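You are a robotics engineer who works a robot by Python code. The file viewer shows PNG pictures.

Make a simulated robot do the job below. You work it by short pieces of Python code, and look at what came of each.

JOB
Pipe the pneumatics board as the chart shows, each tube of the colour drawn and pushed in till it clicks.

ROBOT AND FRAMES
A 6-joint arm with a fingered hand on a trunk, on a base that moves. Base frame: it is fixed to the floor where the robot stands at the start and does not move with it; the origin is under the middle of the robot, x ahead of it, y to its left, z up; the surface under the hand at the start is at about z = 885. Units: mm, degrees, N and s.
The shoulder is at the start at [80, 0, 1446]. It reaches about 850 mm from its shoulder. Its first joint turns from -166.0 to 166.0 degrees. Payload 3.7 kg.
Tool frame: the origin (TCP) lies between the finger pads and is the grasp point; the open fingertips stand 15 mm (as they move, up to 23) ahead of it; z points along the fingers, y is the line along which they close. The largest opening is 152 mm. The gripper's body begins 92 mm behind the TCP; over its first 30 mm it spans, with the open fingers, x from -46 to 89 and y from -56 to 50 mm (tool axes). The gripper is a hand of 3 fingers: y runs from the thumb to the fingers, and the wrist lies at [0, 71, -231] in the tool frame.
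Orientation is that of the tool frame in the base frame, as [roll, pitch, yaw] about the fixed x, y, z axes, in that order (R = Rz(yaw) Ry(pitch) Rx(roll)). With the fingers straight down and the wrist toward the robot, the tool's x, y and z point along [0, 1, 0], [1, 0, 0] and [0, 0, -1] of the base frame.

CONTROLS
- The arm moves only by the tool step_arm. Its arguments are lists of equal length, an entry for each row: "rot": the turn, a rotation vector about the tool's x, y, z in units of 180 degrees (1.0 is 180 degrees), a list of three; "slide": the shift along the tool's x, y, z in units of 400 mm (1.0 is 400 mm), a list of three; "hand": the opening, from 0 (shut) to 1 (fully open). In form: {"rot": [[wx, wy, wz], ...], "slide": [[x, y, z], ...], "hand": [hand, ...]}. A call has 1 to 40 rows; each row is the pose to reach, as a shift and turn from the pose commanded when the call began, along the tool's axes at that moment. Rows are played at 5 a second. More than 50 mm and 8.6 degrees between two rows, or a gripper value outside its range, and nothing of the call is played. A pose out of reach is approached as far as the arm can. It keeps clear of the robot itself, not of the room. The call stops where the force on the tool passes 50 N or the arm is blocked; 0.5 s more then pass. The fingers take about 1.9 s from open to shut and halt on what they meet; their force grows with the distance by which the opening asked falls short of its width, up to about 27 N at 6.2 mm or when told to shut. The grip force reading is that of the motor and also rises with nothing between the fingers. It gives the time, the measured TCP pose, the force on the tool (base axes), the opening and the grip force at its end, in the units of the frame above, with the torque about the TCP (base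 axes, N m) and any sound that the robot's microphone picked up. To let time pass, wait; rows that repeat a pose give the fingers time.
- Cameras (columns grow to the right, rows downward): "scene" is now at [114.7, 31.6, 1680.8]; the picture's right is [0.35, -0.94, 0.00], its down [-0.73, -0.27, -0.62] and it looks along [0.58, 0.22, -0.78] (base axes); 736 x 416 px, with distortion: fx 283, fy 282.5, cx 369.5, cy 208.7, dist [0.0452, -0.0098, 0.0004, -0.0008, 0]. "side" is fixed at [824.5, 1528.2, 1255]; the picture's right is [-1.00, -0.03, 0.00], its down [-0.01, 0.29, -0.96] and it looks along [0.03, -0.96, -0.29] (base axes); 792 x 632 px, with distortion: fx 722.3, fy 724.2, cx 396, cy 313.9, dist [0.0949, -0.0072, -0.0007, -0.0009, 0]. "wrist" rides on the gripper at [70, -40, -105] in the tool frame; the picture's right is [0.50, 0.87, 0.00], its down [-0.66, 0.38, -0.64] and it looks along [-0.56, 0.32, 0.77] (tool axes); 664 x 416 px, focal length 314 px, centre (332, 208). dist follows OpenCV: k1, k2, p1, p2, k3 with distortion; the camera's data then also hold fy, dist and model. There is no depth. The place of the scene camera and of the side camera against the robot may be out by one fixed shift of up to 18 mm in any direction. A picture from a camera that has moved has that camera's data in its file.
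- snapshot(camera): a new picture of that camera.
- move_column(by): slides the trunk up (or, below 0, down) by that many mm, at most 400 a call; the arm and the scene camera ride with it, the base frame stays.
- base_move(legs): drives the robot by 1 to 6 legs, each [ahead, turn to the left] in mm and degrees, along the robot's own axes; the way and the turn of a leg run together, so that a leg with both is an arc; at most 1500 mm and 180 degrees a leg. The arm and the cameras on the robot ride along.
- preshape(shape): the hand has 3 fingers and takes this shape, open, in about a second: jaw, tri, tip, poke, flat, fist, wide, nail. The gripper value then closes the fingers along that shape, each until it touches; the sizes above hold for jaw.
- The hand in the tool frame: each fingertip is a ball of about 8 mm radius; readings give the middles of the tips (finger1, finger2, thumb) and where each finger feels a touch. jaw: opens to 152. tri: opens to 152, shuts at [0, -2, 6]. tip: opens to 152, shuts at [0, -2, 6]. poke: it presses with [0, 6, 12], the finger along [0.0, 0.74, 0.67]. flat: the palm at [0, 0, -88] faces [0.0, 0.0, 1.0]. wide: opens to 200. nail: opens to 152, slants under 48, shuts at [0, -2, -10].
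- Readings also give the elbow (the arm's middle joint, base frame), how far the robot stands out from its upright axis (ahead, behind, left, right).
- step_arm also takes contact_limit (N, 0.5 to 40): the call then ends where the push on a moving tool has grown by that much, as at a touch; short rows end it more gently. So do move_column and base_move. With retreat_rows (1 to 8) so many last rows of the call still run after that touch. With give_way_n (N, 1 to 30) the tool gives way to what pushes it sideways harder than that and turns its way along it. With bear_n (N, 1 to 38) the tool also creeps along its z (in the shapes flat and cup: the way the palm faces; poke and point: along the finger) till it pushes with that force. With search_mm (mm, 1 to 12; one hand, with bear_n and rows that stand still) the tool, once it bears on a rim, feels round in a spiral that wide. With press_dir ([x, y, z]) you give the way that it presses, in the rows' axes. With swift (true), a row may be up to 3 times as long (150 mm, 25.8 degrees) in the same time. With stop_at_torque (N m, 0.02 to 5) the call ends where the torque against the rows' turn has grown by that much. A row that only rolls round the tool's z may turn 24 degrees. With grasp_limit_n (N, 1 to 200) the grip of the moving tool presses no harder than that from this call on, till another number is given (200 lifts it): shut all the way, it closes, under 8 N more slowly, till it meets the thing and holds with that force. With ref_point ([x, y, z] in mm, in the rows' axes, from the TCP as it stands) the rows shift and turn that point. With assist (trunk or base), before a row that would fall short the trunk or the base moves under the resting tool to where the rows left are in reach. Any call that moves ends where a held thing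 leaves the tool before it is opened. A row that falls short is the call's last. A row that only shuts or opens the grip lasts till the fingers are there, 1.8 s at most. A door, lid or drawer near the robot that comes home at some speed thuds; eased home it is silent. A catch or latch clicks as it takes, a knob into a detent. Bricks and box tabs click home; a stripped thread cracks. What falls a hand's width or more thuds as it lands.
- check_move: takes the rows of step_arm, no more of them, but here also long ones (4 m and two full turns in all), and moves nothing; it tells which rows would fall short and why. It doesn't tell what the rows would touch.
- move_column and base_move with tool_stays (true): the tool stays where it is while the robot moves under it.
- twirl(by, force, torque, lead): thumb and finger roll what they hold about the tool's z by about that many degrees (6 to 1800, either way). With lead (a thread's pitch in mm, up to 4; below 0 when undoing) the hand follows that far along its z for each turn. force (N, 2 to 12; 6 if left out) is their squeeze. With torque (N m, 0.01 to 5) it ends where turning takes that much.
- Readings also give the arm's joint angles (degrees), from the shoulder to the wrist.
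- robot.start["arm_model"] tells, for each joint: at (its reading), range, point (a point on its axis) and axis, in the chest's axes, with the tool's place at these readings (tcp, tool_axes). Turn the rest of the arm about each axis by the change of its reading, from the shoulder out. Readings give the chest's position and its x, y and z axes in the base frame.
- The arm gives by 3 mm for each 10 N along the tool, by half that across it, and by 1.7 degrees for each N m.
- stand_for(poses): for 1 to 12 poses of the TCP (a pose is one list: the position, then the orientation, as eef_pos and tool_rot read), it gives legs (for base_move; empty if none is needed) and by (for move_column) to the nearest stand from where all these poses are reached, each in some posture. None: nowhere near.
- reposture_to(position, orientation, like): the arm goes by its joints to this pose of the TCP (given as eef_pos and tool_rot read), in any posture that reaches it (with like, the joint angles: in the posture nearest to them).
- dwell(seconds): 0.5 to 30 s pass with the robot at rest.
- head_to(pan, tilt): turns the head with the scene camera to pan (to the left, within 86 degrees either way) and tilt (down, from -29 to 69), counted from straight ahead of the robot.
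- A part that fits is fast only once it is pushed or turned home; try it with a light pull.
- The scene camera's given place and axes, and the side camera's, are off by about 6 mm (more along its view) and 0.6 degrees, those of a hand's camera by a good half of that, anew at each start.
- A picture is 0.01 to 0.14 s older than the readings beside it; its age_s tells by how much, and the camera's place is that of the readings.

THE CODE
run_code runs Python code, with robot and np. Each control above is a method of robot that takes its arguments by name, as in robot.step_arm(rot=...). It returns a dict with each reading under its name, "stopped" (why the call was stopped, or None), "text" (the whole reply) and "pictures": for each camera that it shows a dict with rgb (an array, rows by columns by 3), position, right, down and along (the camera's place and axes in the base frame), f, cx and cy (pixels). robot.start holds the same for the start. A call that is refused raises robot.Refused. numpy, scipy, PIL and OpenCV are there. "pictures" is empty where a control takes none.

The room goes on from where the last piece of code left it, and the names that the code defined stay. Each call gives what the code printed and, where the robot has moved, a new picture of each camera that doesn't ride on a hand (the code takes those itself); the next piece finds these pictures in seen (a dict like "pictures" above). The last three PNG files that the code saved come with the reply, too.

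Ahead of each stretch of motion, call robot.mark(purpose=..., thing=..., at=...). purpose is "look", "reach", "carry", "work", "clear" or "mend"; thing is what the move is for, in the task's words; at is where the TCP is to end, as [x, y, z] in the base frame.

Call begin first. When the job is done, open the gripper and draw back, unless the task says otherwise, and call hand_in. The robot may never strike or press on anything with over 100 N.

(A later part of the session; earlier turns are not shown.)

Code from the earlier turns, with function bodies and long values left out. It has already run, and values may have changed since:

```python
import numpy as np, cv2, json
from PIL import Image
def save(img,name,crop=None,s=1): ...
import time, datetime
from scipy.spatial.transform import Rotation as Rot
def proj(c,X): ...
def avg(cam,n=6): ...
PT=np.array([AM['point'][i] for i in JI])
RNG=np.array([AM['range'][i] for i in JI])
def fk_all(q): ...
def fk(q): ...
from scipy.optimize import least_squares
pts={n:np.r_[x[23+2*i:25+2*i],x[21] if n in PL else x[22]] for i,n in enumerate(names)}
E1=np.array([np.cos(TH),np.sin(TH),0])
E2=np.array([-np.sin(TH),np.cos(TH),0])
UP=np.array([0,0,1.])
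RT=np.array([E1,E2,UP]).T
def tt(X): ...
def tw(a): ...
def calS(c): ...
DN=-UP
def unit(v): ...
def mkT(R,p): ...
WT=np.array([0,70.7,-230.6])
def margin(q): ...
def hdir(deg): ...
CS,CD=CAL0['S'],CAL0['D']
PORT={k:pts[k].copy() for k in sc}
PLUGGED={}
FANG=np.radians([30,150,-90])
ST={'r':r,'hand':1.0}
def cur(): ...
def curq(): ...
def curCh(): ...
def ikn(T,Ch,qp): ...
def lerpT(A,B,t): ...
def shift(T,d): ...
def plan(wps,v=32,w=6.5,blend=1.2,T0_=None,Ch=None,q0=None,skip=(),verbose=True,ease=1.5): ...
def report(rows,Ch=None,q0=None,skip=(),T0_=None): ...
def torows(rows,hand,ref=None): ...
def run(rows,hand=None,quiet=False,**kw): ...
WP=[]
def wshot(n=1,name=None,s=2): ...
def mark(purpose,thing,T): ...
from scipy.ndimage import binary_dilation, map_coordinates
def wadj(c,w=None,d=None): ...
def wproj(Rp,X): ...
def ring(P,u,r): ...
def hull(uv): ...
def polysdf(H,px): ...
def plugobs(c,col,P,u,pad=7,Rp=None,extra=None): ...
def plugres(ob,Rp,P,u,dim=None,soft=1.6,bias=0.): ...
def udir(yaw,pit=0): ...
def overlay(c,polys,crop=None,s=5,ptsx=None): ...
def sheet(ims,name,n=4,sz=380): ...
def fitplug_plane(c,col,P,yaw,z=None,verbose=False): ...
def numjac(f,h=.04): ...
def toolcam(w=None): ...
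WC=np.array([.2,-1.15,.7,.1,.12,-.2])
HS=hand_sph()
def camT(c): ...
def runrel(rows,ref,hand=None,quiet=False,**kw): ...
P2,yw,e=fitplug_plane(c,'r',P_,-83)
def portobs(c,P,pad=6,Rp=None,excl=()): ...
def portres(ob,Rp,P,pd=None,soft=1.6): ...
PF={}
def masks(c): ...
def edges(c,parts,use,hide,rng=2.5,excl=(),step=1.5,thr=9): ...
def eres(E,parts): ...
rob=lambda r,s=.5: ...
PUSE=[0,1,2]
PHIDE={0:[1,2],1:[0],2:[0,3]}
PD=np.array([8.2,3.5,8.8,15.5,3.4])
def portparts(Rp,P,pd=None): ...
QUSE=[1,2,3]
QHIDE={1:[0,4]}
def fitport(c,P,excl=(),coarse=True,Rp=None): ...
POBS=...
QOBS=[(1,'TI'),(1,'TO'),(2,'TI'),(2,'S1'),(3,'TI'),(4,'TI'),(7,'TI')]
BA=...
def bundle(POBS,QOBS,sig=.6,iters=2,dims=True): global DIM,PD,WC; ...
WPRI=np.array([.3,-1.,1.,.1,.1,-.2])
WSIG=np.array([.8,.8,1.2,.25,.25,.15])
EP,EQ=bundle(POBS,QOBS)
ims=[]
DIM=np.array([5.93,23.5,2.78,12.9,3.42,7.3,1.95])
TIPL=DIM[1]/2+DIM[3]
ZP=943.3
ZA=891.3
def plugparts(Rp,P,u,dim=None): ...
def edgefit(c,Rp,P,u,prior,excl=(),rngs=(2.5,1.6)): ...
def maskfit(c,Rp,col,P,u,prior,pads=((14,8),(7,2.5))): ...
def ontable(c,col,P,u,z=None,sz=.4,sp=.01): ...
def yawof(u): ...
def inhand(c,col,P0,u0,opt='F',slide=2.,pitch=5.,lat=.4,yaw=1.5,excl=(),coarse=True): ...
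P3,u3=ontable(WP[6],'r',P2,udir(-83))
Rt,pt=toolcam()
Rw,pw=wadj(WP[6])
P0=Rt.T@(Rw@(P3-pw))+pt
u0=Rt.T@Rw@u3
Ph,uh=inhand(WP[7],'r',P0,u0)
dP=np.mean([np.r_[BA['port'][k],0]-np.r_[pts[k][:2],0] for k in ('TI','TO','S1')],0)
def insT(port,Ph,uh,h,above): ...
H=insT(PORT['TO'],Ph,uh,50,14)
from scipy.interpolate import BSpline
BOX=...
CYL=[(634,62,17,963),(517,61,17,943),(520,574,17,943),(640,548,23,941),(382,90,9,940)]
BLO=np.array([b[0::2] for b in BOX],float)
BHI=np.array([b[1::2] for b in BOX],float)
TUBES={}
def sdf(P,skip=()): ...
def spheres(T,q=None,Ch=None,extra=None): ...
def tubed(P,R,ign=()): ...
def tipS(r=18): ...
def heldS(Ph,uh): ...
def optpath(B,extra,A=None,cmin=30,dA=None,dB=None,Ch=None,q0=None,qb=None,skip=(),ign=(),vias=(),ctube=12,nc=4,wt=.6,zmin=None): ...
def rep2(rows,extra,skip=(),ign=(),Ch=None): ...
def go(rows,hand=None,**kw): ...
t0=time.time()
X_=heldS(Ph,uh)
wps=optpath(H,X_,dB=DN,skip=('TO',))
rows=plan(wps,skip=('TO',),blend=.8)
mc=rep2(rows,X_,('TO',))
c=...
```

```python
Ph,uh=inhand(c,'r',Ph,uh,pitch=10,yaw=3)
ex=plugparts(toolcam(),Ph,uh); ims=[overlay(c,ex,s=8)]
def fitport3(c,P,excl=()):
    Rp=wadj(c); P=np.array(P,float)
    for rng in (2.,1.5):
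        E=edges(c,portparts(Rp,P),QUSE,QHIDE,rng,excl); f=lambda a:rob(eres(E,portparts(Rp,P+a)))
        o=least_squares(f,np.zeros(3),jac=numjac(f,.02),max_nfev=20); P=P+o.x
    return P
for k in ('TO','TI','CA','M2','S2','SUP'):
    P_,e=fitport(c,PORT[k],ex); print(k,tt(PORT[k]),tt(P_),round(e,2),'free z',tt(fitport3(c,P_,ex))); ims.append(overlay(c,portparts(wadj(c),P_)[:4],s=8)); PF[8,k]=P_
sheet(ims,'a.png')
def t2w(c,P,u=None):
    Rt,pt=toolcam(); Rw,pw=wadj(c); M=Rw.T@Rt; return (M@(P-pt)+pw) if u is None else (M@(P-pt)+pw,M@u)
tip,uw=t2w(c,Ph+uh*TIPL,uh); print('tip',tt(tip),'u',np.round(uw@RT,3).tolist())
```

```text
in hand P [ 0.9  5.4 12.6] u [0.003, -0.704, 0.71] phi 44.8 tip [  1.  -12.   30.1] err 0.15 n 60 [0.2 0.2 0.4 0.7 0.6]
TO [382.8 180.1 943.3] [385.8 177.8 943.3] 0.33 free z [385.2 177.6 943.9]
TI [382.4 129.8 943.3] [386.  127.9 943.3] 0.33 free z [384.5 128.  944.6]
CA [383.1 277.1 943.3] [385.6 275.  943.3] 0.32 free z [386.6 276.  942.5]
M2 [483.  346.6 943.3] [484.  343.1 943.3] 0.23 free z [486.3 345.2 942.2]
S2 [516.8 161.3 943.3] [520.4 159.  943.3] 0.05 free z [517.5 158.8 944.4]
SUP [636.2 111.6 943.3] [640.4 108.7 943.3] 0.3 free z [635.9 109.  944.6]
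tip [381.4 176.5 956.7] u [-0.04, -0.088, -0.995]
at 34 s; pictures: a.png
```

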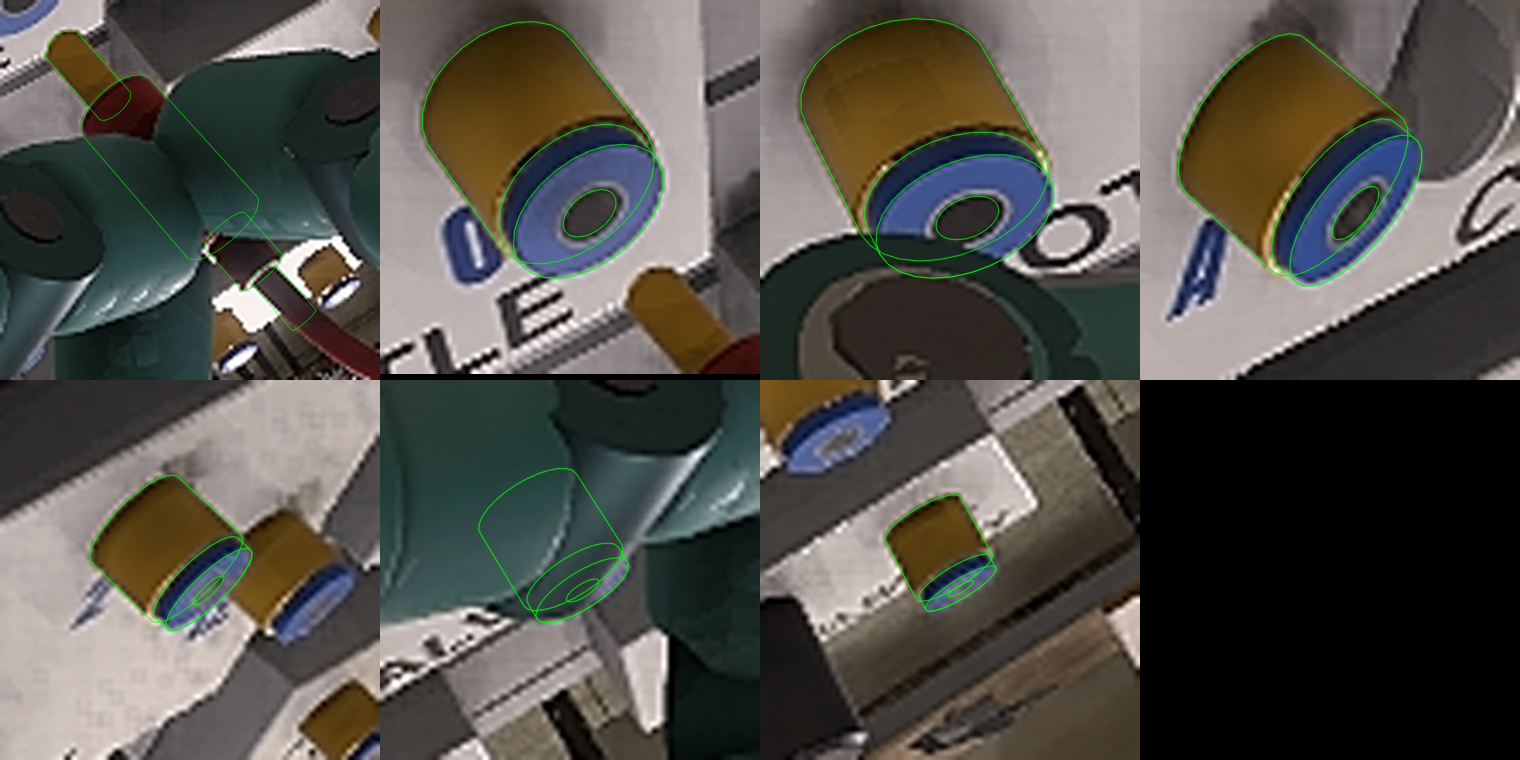

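```python
ECP=dict(EP); ECQ=dict(EQ)
def addport(i,k,excl=(),P=None):
    P_,e=fitport(WP[i],PORT[k] if P is None else P,excl); P_=fitport3(WP[i],P_,excl); ECQ[i,k]=edges(WP[i],portparts(wadj(WP[i]),P_),QUSE,QHIDE,1.6,excl)
    if k not in BA['port']: BA['port'][k]=P_[:2].copy()
for k in ('TO','TI','CA','M2','SUP'): addport(8,k,ex,PF[8,k])
def bundle2(sig=.6,dims=False,wsig=None,srot=.1):
    global WC,DIM,PD
    from scipy.sparse import lil_matrix
    pn=sorted({n for i,n in ECP}); qn=sorted({n for i,n in ECQ}); im=sorted({i for i,n in list(ECP)+list(ECQ)}); SD=np.array([sig]*3+[srot]*3); ws=WSIG if wsig is None else wsig
    o1=20;o2=o1+3*len(pn);o3=o2+2*len(qn);N=o3+6*len(im); W0_=WC.copy(); blocks=[]
    cam=lambda a,i:wadj(WP[i],W0_+a[:6]*[1,1,1,.3,.3,.3],a[o3+6*im.index(i):o3+6*im.index(i)+6]*SD)
    blocks.append((list(range(20))+list(range(o3,N)),lambda a:np.r_[(W0_+a[:6]*[1,1,1,.3,.3,.3]-WPRI)/ws,a[6:17]*(1 if dims else 50),(BA['zp']+a[17]-891.2)/.5,a[19],a[o3:]],False))
    for (i,n),E in ECP.items():
        j=o1+3*pn.index(n); k=o3+6*im.index(i)
        def f(a,i=i,n=n,E=E,j=j): p=BA['plug'][n]+a[j:j+3]; return eres(E,plugparts(cam(a,i),np.r_[p[:2],BA['zp']+a[17]],udir(p[2]),DIM+np.r_[a[6:12],0]))
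        blocks.append((list(range(12 if dims else 6))+[17,j,j+1,j+2]+list(range(k,k+6)),f,True))
    for (i,n),E in ECQ.items():
        j=o2+2*qn.index(n); k=o3+6*im.index(i)
        def f(a,i=i,n=n,E=E,j=j): return eres(E,portparts(cam(a,i),np.r_[BA['port'][n]+a[j:j+2],BA['zq']+a[18]],PD+a[12:17]))
        blocks.append((list(range(6))+(list(range(12,17)) if dims else [])+[18,j,j+1]+list(range(k,k+6)),f,True))
    a=np.zeros(N)
    for it in range(5):
        Hs=np.zeros((N,N)); g=np.zeros(N); cost=0
        for idx,f,rb in blocks:
            r0=f(a)
            if len(r0)==0: continue
            J=np.array([(f(a+.03*np.eye(N)[q])-r0)/.03 for q in idx]).T
            w=(.4/.35)**2/(1+(r0/(.5 if it>1 else 5))**2) if rb else np.ones(len(r0))
            Hs[np.ix_(idx,idx)]+=J.T@(J*w[:,None]); g[idx]+=J.T@(w*r0); cost+=(w*r0**2).sum()
        a-=np.linalg.solve(Hs+1e-4*np.eye(N),g)
    sdv=np.sqrt(np.diag(np.linalg.inv(Hs+1e-4*np.eye(N))))
    WC=W0_+a[:6]*[1,1,1,.3,.3,.3]; DIM=DIM+np.r_[a[6:12],0]; PD=PD+a[12:17]; BA['zp']+=a[17]; BA['zq']+=a[18]
    for j,n in enumerate(pn): BA['plug'][n]=BA['plug'][n]+a[o1+3*j:o1+3*j+3]
    for j,n in enumerate(qn): BA['port'][n]=BA['port'][n]+a[o2+2*j:o2+2*j+2]
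    for j,i in enumerate(im): BA['d'][i]=a[o3+6*j:o3+6*j+6]*SD
    print('cost %.0f'%cost,'WC',np.round(WC,2).tolist(),'sd',np.round(sdv[:6]*[1,1,1,.3,.3,.3],2).tolist(),'DIM',np.round(DIM,2).tolist(),'PD',np.round(PD,2).tolist(),'zp %.1f zq %.1f'%(BA['zp'],BA['zq']))
    print({n:tt(np.r_[BA['port'][n],0])[:2].round(1).tolist() for n in qn}); print({i:np.round(BA['d'][i],1).tolist() for i in im})
t0=time.time(); bundle2(dims=True,wsig=np.array([2.5,2.5,2.5,.4,.4,.4])); print(time.time()-t0)
print(np.linalg.inv(c['T'])@camT(c))
```

```text
cost 139 WC [-0.48, -2.12, 1.12, 0.19, 0.01, -0.48] sd [0.45, 0.5, 0.61, 0.12, 0.1, 0.11] DIM [5.94, 23.41, 2.77, 12.92, 3.42, 7.29, 1.95] PD [8.45, 3.0, 9.39, 15.0, 3.28] zp 891.2 zq 942.8
{'CA': [385.1, 276.1], 'M2': [484.9, 345.5], 'S1': [518.8, 112.3], 'SUP': [636.6, 109.5], 'TI': [384.4, 128.4], 'TO': [384.7, 178.2]}
{0: [-0.2, 0.2, 0.4, 0.0, 0.0, 0.0], 1: [-0.1, -0.0, -0.4, -0.0, -0.1, -0.0], 2: [-0.2, -0.0, 0.3, -0.0, 0.0, -0.0], 3: [0.1, 0.0, 0.6, 0.0, 0.1, 0.0], 4: [0.2, 0.1, -0.2, -0.0, -0.0, -0.0], 5: [-0.0, -0.5, -0.4, -0.0, -0.0, -0.0], 7: [0.9, 0.3, -0.2, 0.0, 0.0, 0.0], 8: [-0.4, 0.1, 0.1, -0.0, -0.0, -0.1]}
4.867356061935425
[[ 1.   0.  -0.   0.5]
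 [-0.   1.   0.  -1.5]
 [ 0.  -0.   1.  -1.4]
 [ 0.   0.   0.   1. ]]
at 34 s; pictures: none, as the robot has not moved
```

```python
ZP=942.8; ZA=891.2
def w2t(c,P,u):
    Rt,pt=toolcam(); Rw,pw=wadj(c); M=Rt.T@Rw; return M@(P-pw)+pt,M@u
def trueT(c):
    Rt,pt=toolcam(); Rw,pw=wadj(c); M=Rw.T@Rt; return mkT(M,pw-M@pt)
P3,u3=ontable(WP[6],'r',P2,udir(-83)); P0,u0=w2t(WP[6],P3,u3); print(P0,np.round(u0,3).tolist())
Ph,uh=inhand(WP[8],'r',P0,u0,pitch=15,yaw=3)
c=wshot(2); Ph,uh=inhand(c,'r',P0,u0,pitch=15,yaw=3)
ex=plugparts(toolcam(),Ph,uh)
Pp,e=fitport(c,np.r_[BA['port']['TO'],ZP],ex); print(tt(Pp),e,tt(fitport3(c,Pp,ex)))
tip,uw=t2w(c,Ph+uh*TIPL,uh); print('tip',tt(tip),'u',np.round(uw@RT,3).tolist())
```

```text
plug at [218.   71.3 891.3] yaw -85.6 pitch 0.0 err 0.24 n 59
[ 1.4  5.3 13.1] [0.043, -0.612, 0.79]
in hand P [ 1.1  4.7 13.1] u [0.013, -0.708, 0.706] phi 45.1 tip [  1.5 -12.8  30.5] err 0.14 n 57 [0.2 0.2 0.4 0.7 0.6]
wrist picture 9
in hand P [ 1.1  4.7 13.1] u [0.012, -0.706, 0.708] phi 44.9 tip [  1.4 -12.7  30.6] err 0.13 n 56 [0.2 0.2 0.4 0.8 0.6]
[384.7 177.8 942.8] 0.2506175428601973 [384.8 177.9 942.7]
tip [380.7 176.5 955.8] u [-0.049, -0.086, -0.995]
at 36 s; pictures: none, as the robot has not moved
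```

```python
def upright(T,Ph,uh,tipw):
    uw=T[:3,:3]@uh; ax=np.cross(uw,DN); R=Rot.from_rotvec(unit(ax)*np.arcsin(np.linalg.norm(ax))).as_matrix()@T[:3,:3]
    return mkT(R,tipw-R@(Ph+uh*TIPL))
def sight(c,col,k,P0,u0,Pp=None,name='a.png',**kw):
    Ph,uh=inhand(c,col,P0,u0,**kw); ex=plugparts(toolcam(),Ph,uh)
    Pp,e=fitport(c,PORT[k] if Pp is None else Pp,ex[:3],coarse=Pp is None); P3=fitport3(c,Pp,ex[:3])
    tip,uw=t2w(c,Ph+uh*TIPL,uh); print('port',tt(Pp),'err %.2f'%e,'free',tt(P3),'| tip-port',(tip-Pp)@RT,'tilt',np.degrees(uw@RT)[:2])
    if name:
        pl=portparts(wadj(c),Pp); m=np.concatenate(ex[:3]+pl[:2]).mean(0).astype(int); cr=(m[0]-65,m[1]-65,m[0]+65,m[1]+65)
        Image.fromarray(np.concatenate([overlay(c,[],cr,5),overlay(c,ex[:3]+pl[1:4],cr,5)],1)).save(name)
    return Ph,uh,Pp
Tc=trueT(c); B=upright(Tc,Ph,uh,Pp+UP*3)
rows=[lerpT(Tc,B,t) for t in (.35,.75,1)]; report(rows,skip=('TO',))
r=runrel(rows,Tc,0)
c=wshot(2); Ph,uh,Pp=sight(c,'r','TO',Ph,uh,Pp,coarse=False)
```

```text
rows 3 min margin 16@0 min clear 17@2 max dq 2 max step [4.6 2.3] end q [  0  47  51   4 -95 -63]
t 39.1 stop: None | tbl [377.2 168.1 977.6] F [ 0.5 -0.3 -0.1] open 17.2 grip 26.7 q [  0  47  50   4 -95 -63] zc 1392.9
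    fingertips: [[10.0, 6.2, 3.3], [-10.0, 7.2, 3.2], [-0.2, 0.0, -2.7]]
    touch: [[6.1, 7.9, 9.8], [-4.6, 8.9, 9.7], -]
    joints allow a turn about the tool's z of: [30.0, -100.0]
wrist picture 10
in hand P [ 1.1  4.7 13.2] u [0.017, -0.715, 0.699] phi 45.6 tip [  1.5 -12.9  30.4] err 0.18 n 61 [0.3 0.2 0.5 0.8 0.7]
port [384.9 179.3 942.8] err 0.24 free [384.4 179.2 943.1] | tip-port [-1.4 -0.5  2.8] tilt [-0.8 -0.1]
at 39 s; pictures: scene, side, a.png
```

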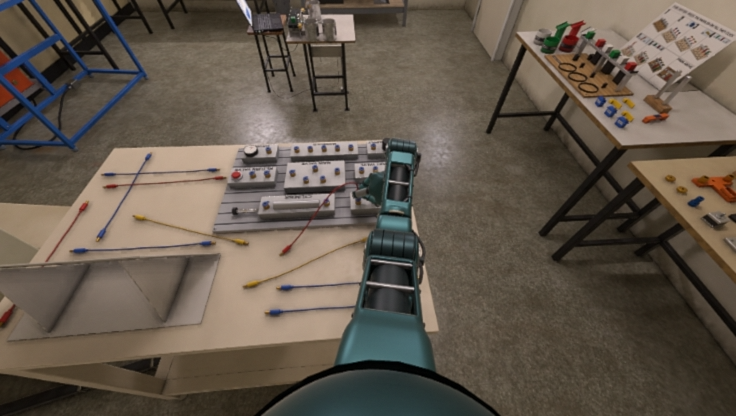

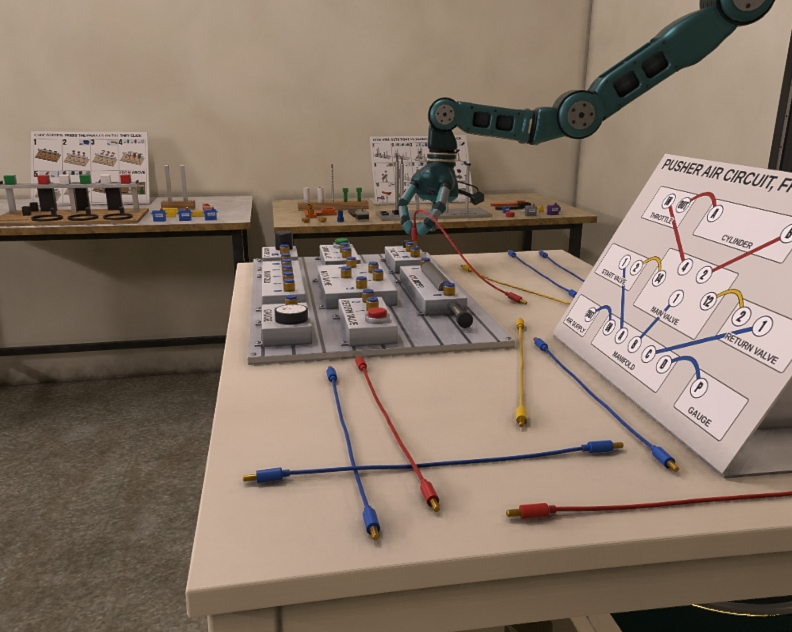

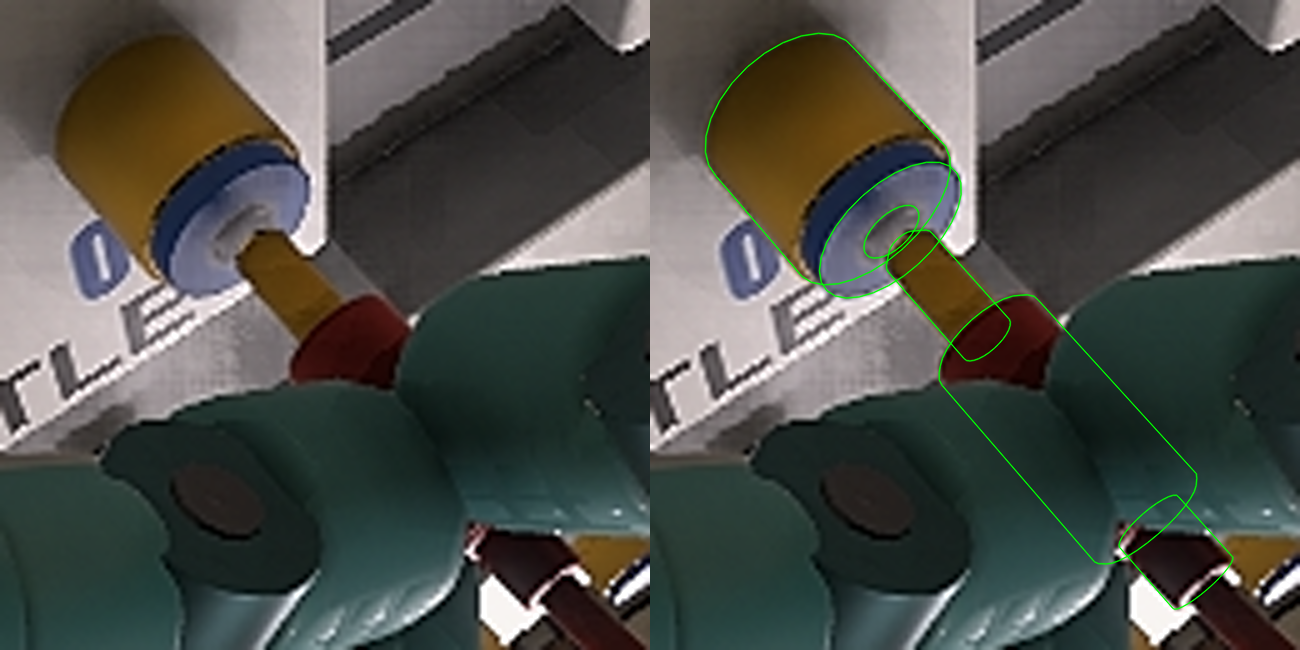

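```python
d=avg('side',4); uv=proj(CD,[Pp])[0]; print(uv)
x0,y0=int(uv[0])-15,int(uv[1])-25
save(d['rgb'],'a.png',(x0,y0,x0+30,y0+40),24)
im=d['rgb'].astype(float)
for y_ in range(y0+8,y0+36):
    row=im[y_,x0+5:x0+26]; R,G,B=row.T; xs=np.arange(x0+5,x0+26)
    f=lambda w:(round((w*xs).sum()/w.sum(),2),round(w.sum())) if w.sum()>15 else None
    print(y_,'red',f(np.maximum(R-G-25,0)),'brass',f(np.maximum(G-B-18,0)),'blue',f(np.maximum(B-R-3,0)))
```

```text
[415.1 246.6]
229 red (np.float64(413.61), 223) brass None blue (np.float64(415.54), 323)
230 red (np.float64(413.54), 218) brass None blue (np.float64(415.73), 297)
231 red (np.float64(413.54), 219) brass None blue (np.float64(416.03), 255)
232 red (np.float64(413.63), 231) brass None blue (np.float64(416.92), 194)
233 red (np.float64(413.7), 246) brass None blue (np.float64(418.35), 105)
234 red (np.float64(413.87), 276) brass None blue (np.float64(421.05), 19)
235 red (np.float64(413.92), 291) brass None blue None
236 red (np.float64(414.04), 300) brass None blue None
237 red (np.float64(414.12), 307) brass None blue None
238 red (np.float64(414.15), 288) brass None blue None
239 red (np.float64(414.11), 221) brass None blue None
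240 red (np.float64(414.23), 110) brass None blue None
241 red (np.float64(414.61), 28) brass (np.float64(415.3), 33) blue (np.float64(407.86), 28)
242 red None brass (np.float64(415.42), 45) blue (np.float64(408.63), 157)
243 red None brass (np.float64(415.35), 48) blue (np.float64(408.99), 171)
244 red None brass (np.float64(415.23), 43) blue None
245 red None brass (np.float64(411.73), 33) blue None
246 red None brass (np.float64(407.64), 75) blue None
247 red None brass (np.float64(407.57), 81) blue (np.float64(413.85), 74)
248 red None brass (np.float64(407.57), 77) blue (np.float64(414.18), 149)
249 red None brass (np.float64(407.75), 73) blue None
250 red None brass (np.float64(409.73), 88) blue None
251 red None brass (np.float64(413.82), 191) blue None
252 red (np.float64(414.81), 26) brass (np.float64(414.58), 219) blue None
253 red (np.float64(414.88), 24) brass (np.float64(414.76), 214) blue None
254 red None brass (np.float64(414.79), 194) blue None
255 red None brass (np.float64(414.84), 142) blue None
256 red None brass (np.float64(414.85), 55) blue None
at 41 s; pictures: a.png
```

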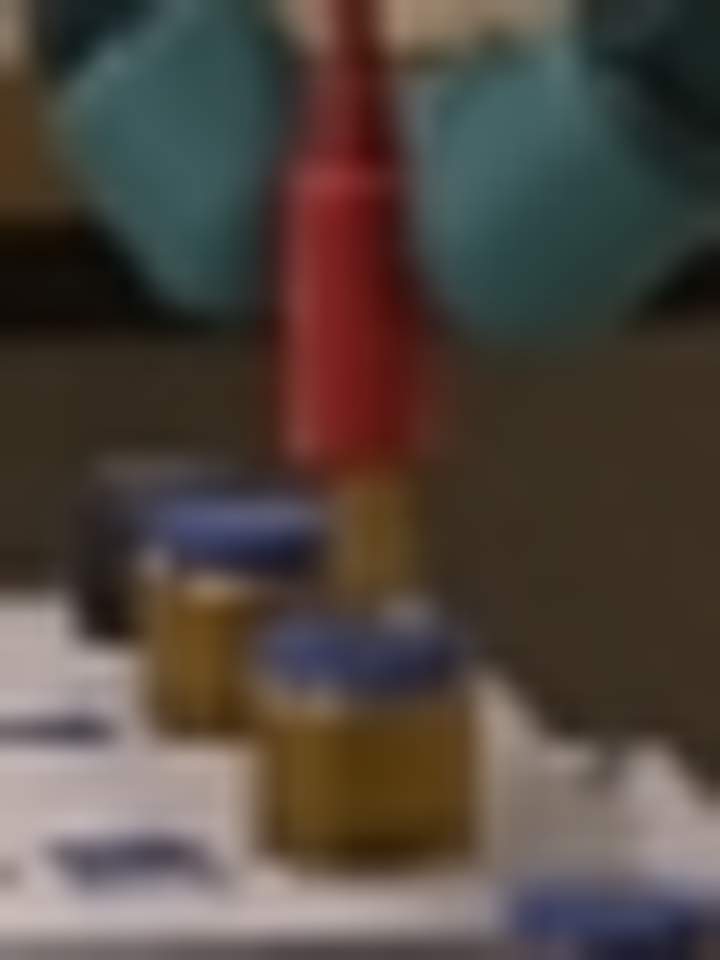

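```python
mark('work','red tube, push into throttle OUT',Pp+UP*18)
Tc=trueT(c); corr=E1*.9+E2*.3
rows=[shift(Tc,corr+DN*z) for z in (.8,2,4,6.5,9,11.5,14,16,17)]
r=runrel(rows,Tc,0,contact_limit=6)
c=wshot(2); print('moved',(trueT(c)[:3,3]-Tc[:3,3])@RT)
save(c['rgb'],'a.png',(250,90,400,240),6)
```

```text
t 43.4 stop: stopped in row 8: the force on the tool changed by as much as was asked; the commanded pose now lies on the row's line, as far along as the tool got | tbl [379.2 168.4 965.9] F [ 0.5 -0.   0.8] open 17.2 grip 27.0 q [  0  47  48   4 -93 -63] zc 1392.3
    fingertips: [[10.0, 6.2, 3.3], [-10.0, 7.2, 3.2], [-0.2, 0.0, -2.7]]
    touch: [[5.6, 8.2, 10.0], [-5.2, 6.7, 9.9], -]
    joints allow a turn about the tool's z of: [20.0, -100.0]
    stopped in row 8: the force on the tool changed by as much as was asked; the commanded pose now lies on the row's line, as far along as the tool got
wrist picture 11
moved [ 1.6  0.2 -9.7]
at 43 s; pictures: scene, side, a.png
```

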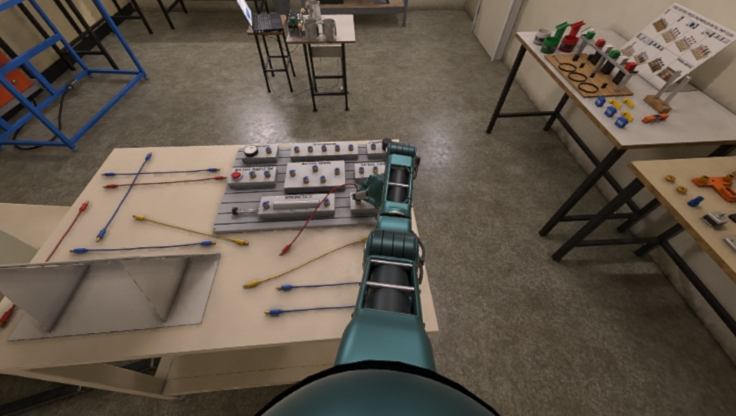

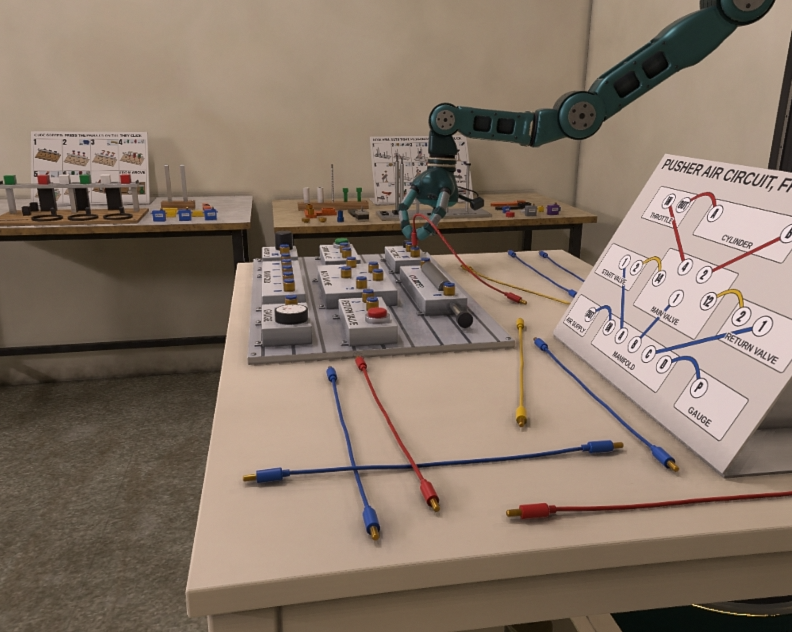

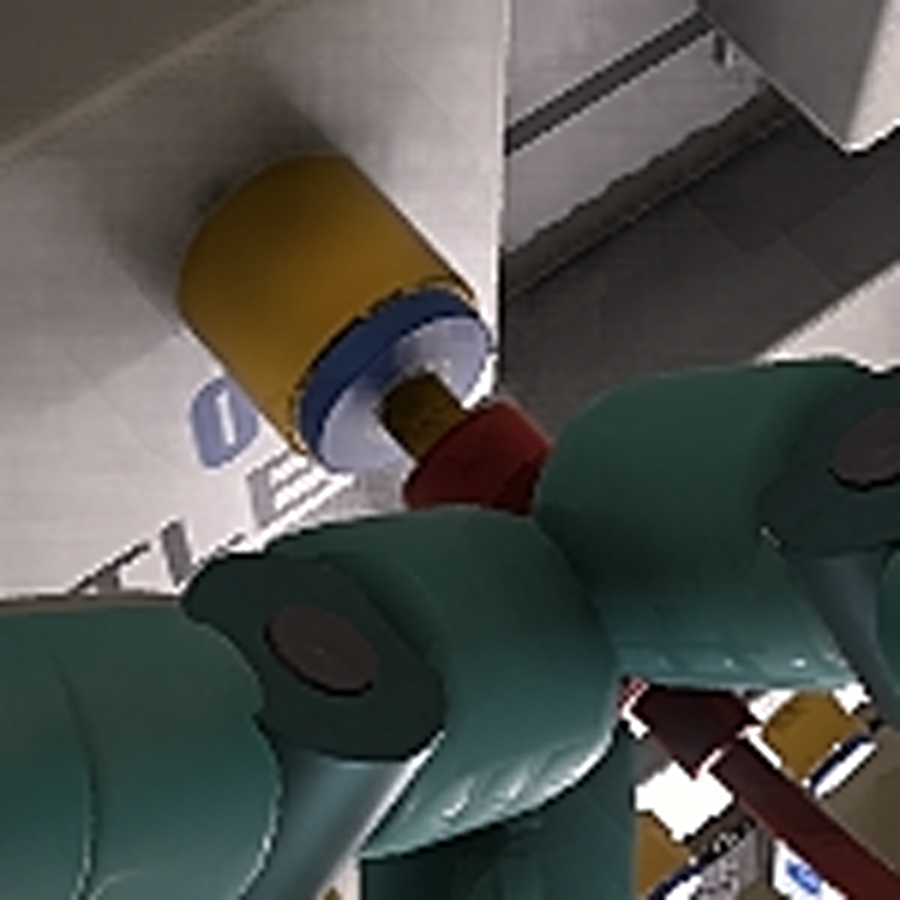

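```python
Tc=trueT(c)
rows=[shift(Tc,DN*z) for z in (1.5,3,4.5,6,7.5,9,10.5,11.5)]
r=runrel(rows,Tc,0,contact_limit=25)
c=wshot(2); print('moved',(trueT(c)[:3,3]-Tc[:3,3])@RT,r['moment'])
save(c['rgb'],'a.png',(250,90,400,240),6)
```

```text
t 47.3 stop: None | tbl [379.6 169.6 963. ] F [-0.7  1.  11.4] open 17.2 grip 26.9 q [  0  48  45   5 -91 -64] zc 1394.2
    fingertips: [[10.0, 6.2, 3.3], [-10.0, 7.2, 3.2], [-0.2, 0.0, -2.7]]
    touch: [[5.8, 8.3, 8.9], [-5.2, 7.1, 7.6], -]
    joints allow a turn about the tool's z of: [20.0, -100.0]
wrist picture 12
moved [ 0.6 -0.9 -3.1] [0.16, -0.06, 0.03]
at 47 s; pictures: scene, side, a.png
```

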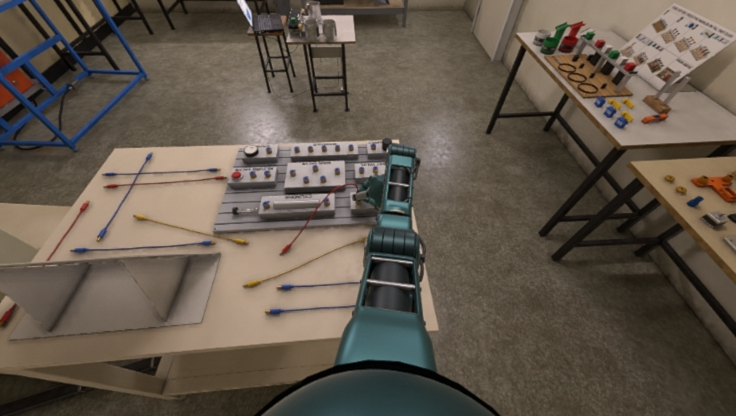

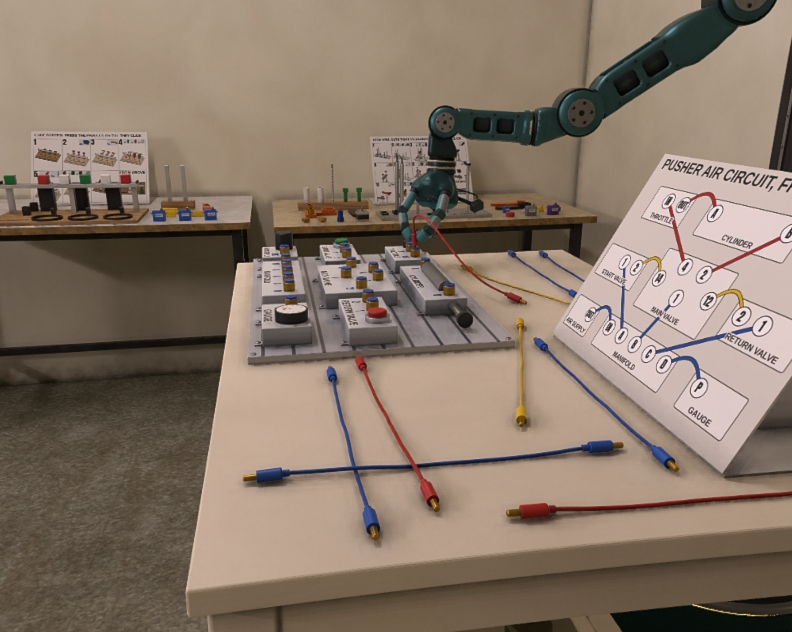

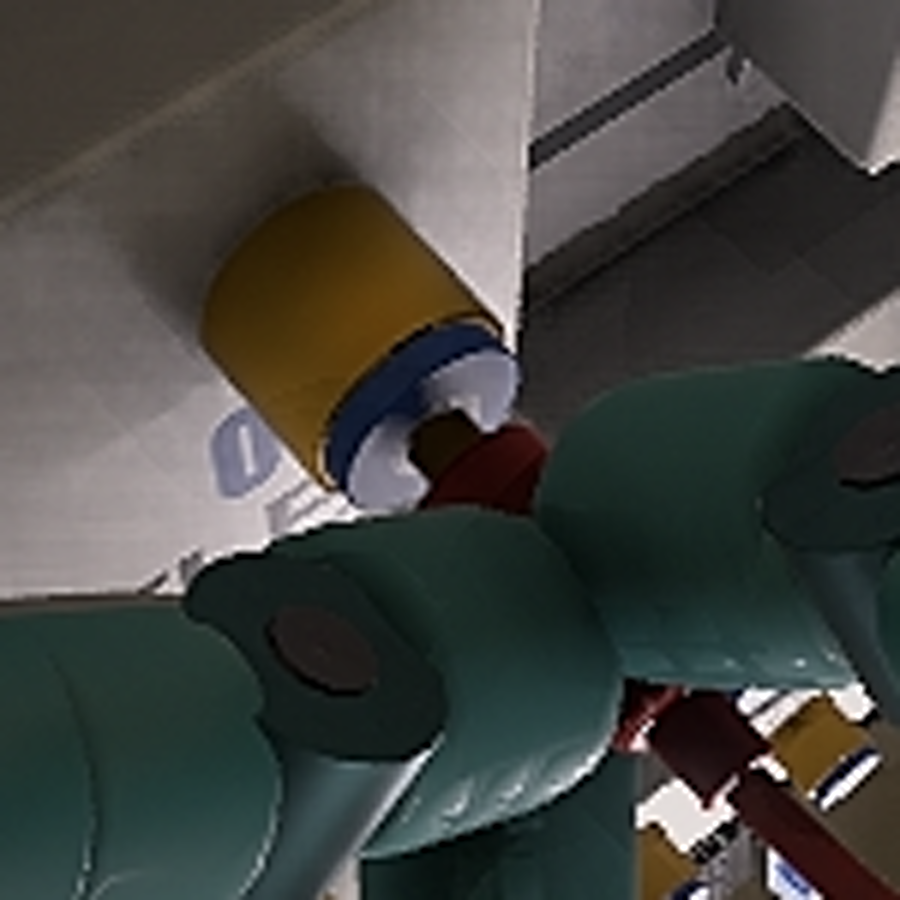

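```python
Tc=trueT(c)
rows=[shift(Tc,DN*z) for z in (5,10,12)]
r=runrel(rows,Tc,0)
c=wshot(1); print('moved',(trueT(c)[:3,3]-Tc[:3,3])@RT,r['moment'])
save(c['rgb'],'a.png',(250,90,400,240),6)
```

```text
t 50.2 stop: None | tbl [379.7 168.9 954.5] F [-3.7  1.6 15.6] open 17.3 grip 26.9 q [  0  49  42   5 -88 -64] zc 1393.8
    fingertips: [[10.0, 6.2, 3.3], [-10.0, 7.2, 3.2], [-0.2, 0.0, -2.7]]
    touch: [[6.0, 8.2, 7.9], [-5.1, 6.9, 7.2], -]
    joints allow a turn about the tool's z of: [10.0, -100.0]
    heard: snap
wrist picture 13
moved [-0.8  1.  -9.6] [0.22, -0.11, 0.02]
at 50 s; pictures: scene, side, a.png
```

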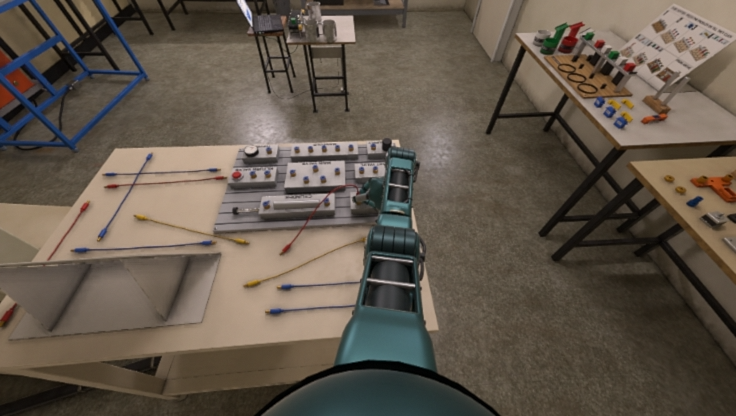

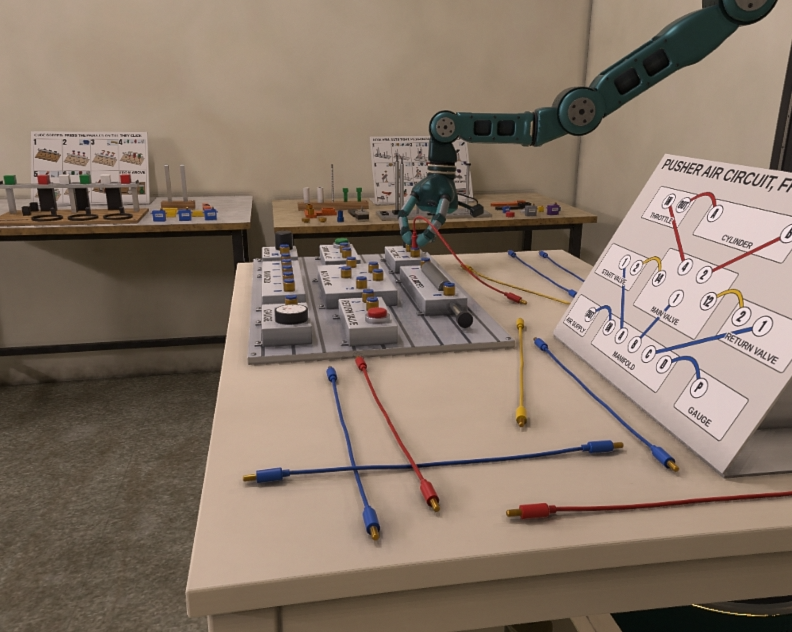

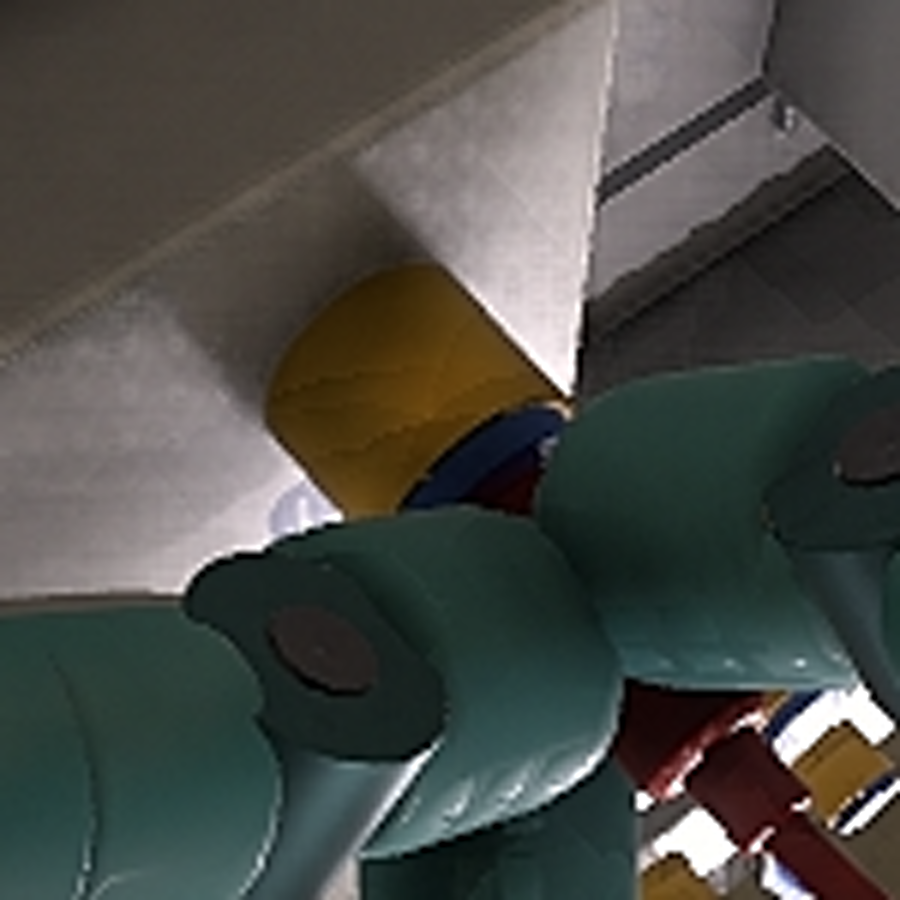

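```python
Tc=trueT(c)
rows=[shift(Tc,UP*z) for z in (6,12,16,17)]
r=runrel(rows,Tc,0)
c=wshot(1); print('moved',(trueT(c)[:3,3]-Tc[:3,3])@RT,r['moment'])
save(c['rgb'],'a.png',(250,90,400,240),6)
```

```text
t 51.6 stop: stopped in row 4: the held thing left the tool; the commanded pose is now the measured one | tbl [379.3 169.8 956.6] F [-0.4 -0.5 -4.3] open 17.0 grip 26.9 q [  0  48  45   4 -91 -63] zc 1392.4
    fingertips: [[10.3, 6.7, 3.0], [-10.0, 7.2, 3.2], [-0.2, 0.0, -2.7]]
    touch: [[6.1, 8.2, 8.3], [-5.0, 7.7, 6.4], -]
    joints allow a turn about the tool's z of: [20.0, -100.0]
    stopped in row 4: the held thing left the tool; the commanded pose is now the measured one
wrist picture 14
moved [1.7 0.5 2.4] [0.0, -0.05, 0.05]
at 52 s; pictures: scene, side, a.png
```

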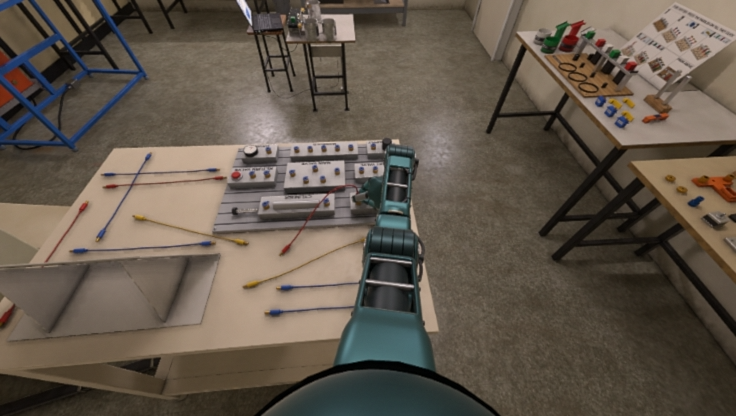

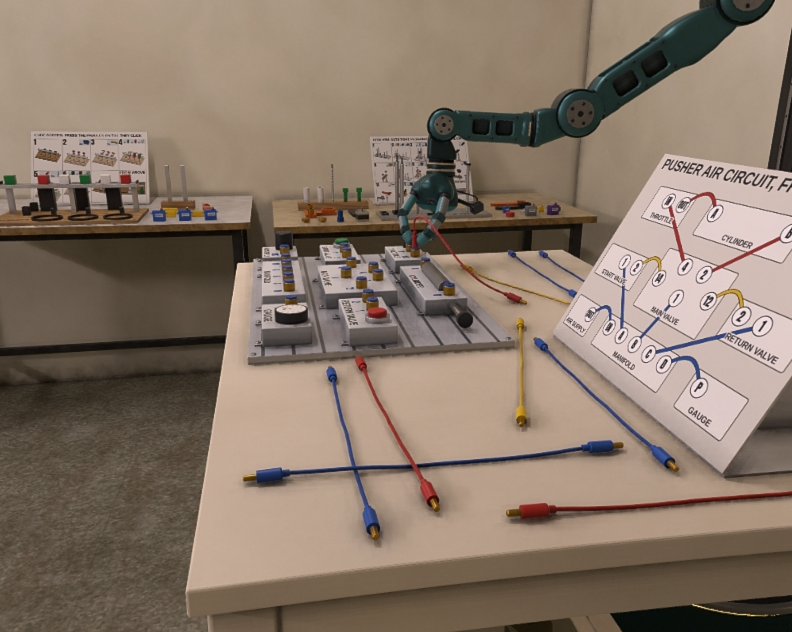

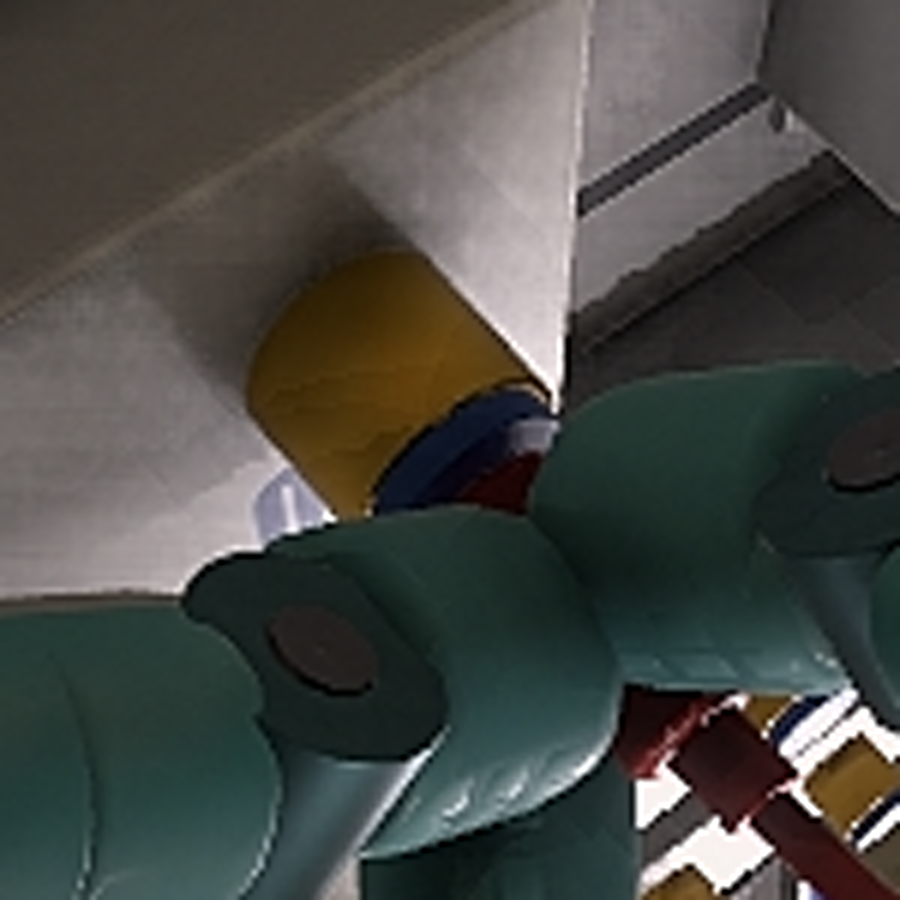

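```python
PLUGGED['TO']='r'; PORT['TO']=np.r_[BA['port']['TO'],ZP]
s=avg('scene',3); d=avg('side',3)
save(s['rgb'],'a.png',(235,165,425,325),7); save(d['rgb'],'b.png',(390,190,590,320),7)
C=calS(s); ks=['P','D','C','B','A','R1','R2','M12','M1','M2','M4','CB','CA']
im=cv2.resize(s['rgb'][130:230,220:400],None,fx=8,fy=8,interpolation=cv2.INTER_CUBIC)
for p in proj(C,[PORT[k] for k in ks]): cv2.drawMarker(im,tuple(np.round((p-[220,130]+.5)*8).astype(int).tolist()),(0,255,0),cv2.MARKER_CROSS,9,1)
Image.fromarray(im).save('c.png')
```

```text
at 54 s; pictures: a.png, b.png, c.png
```

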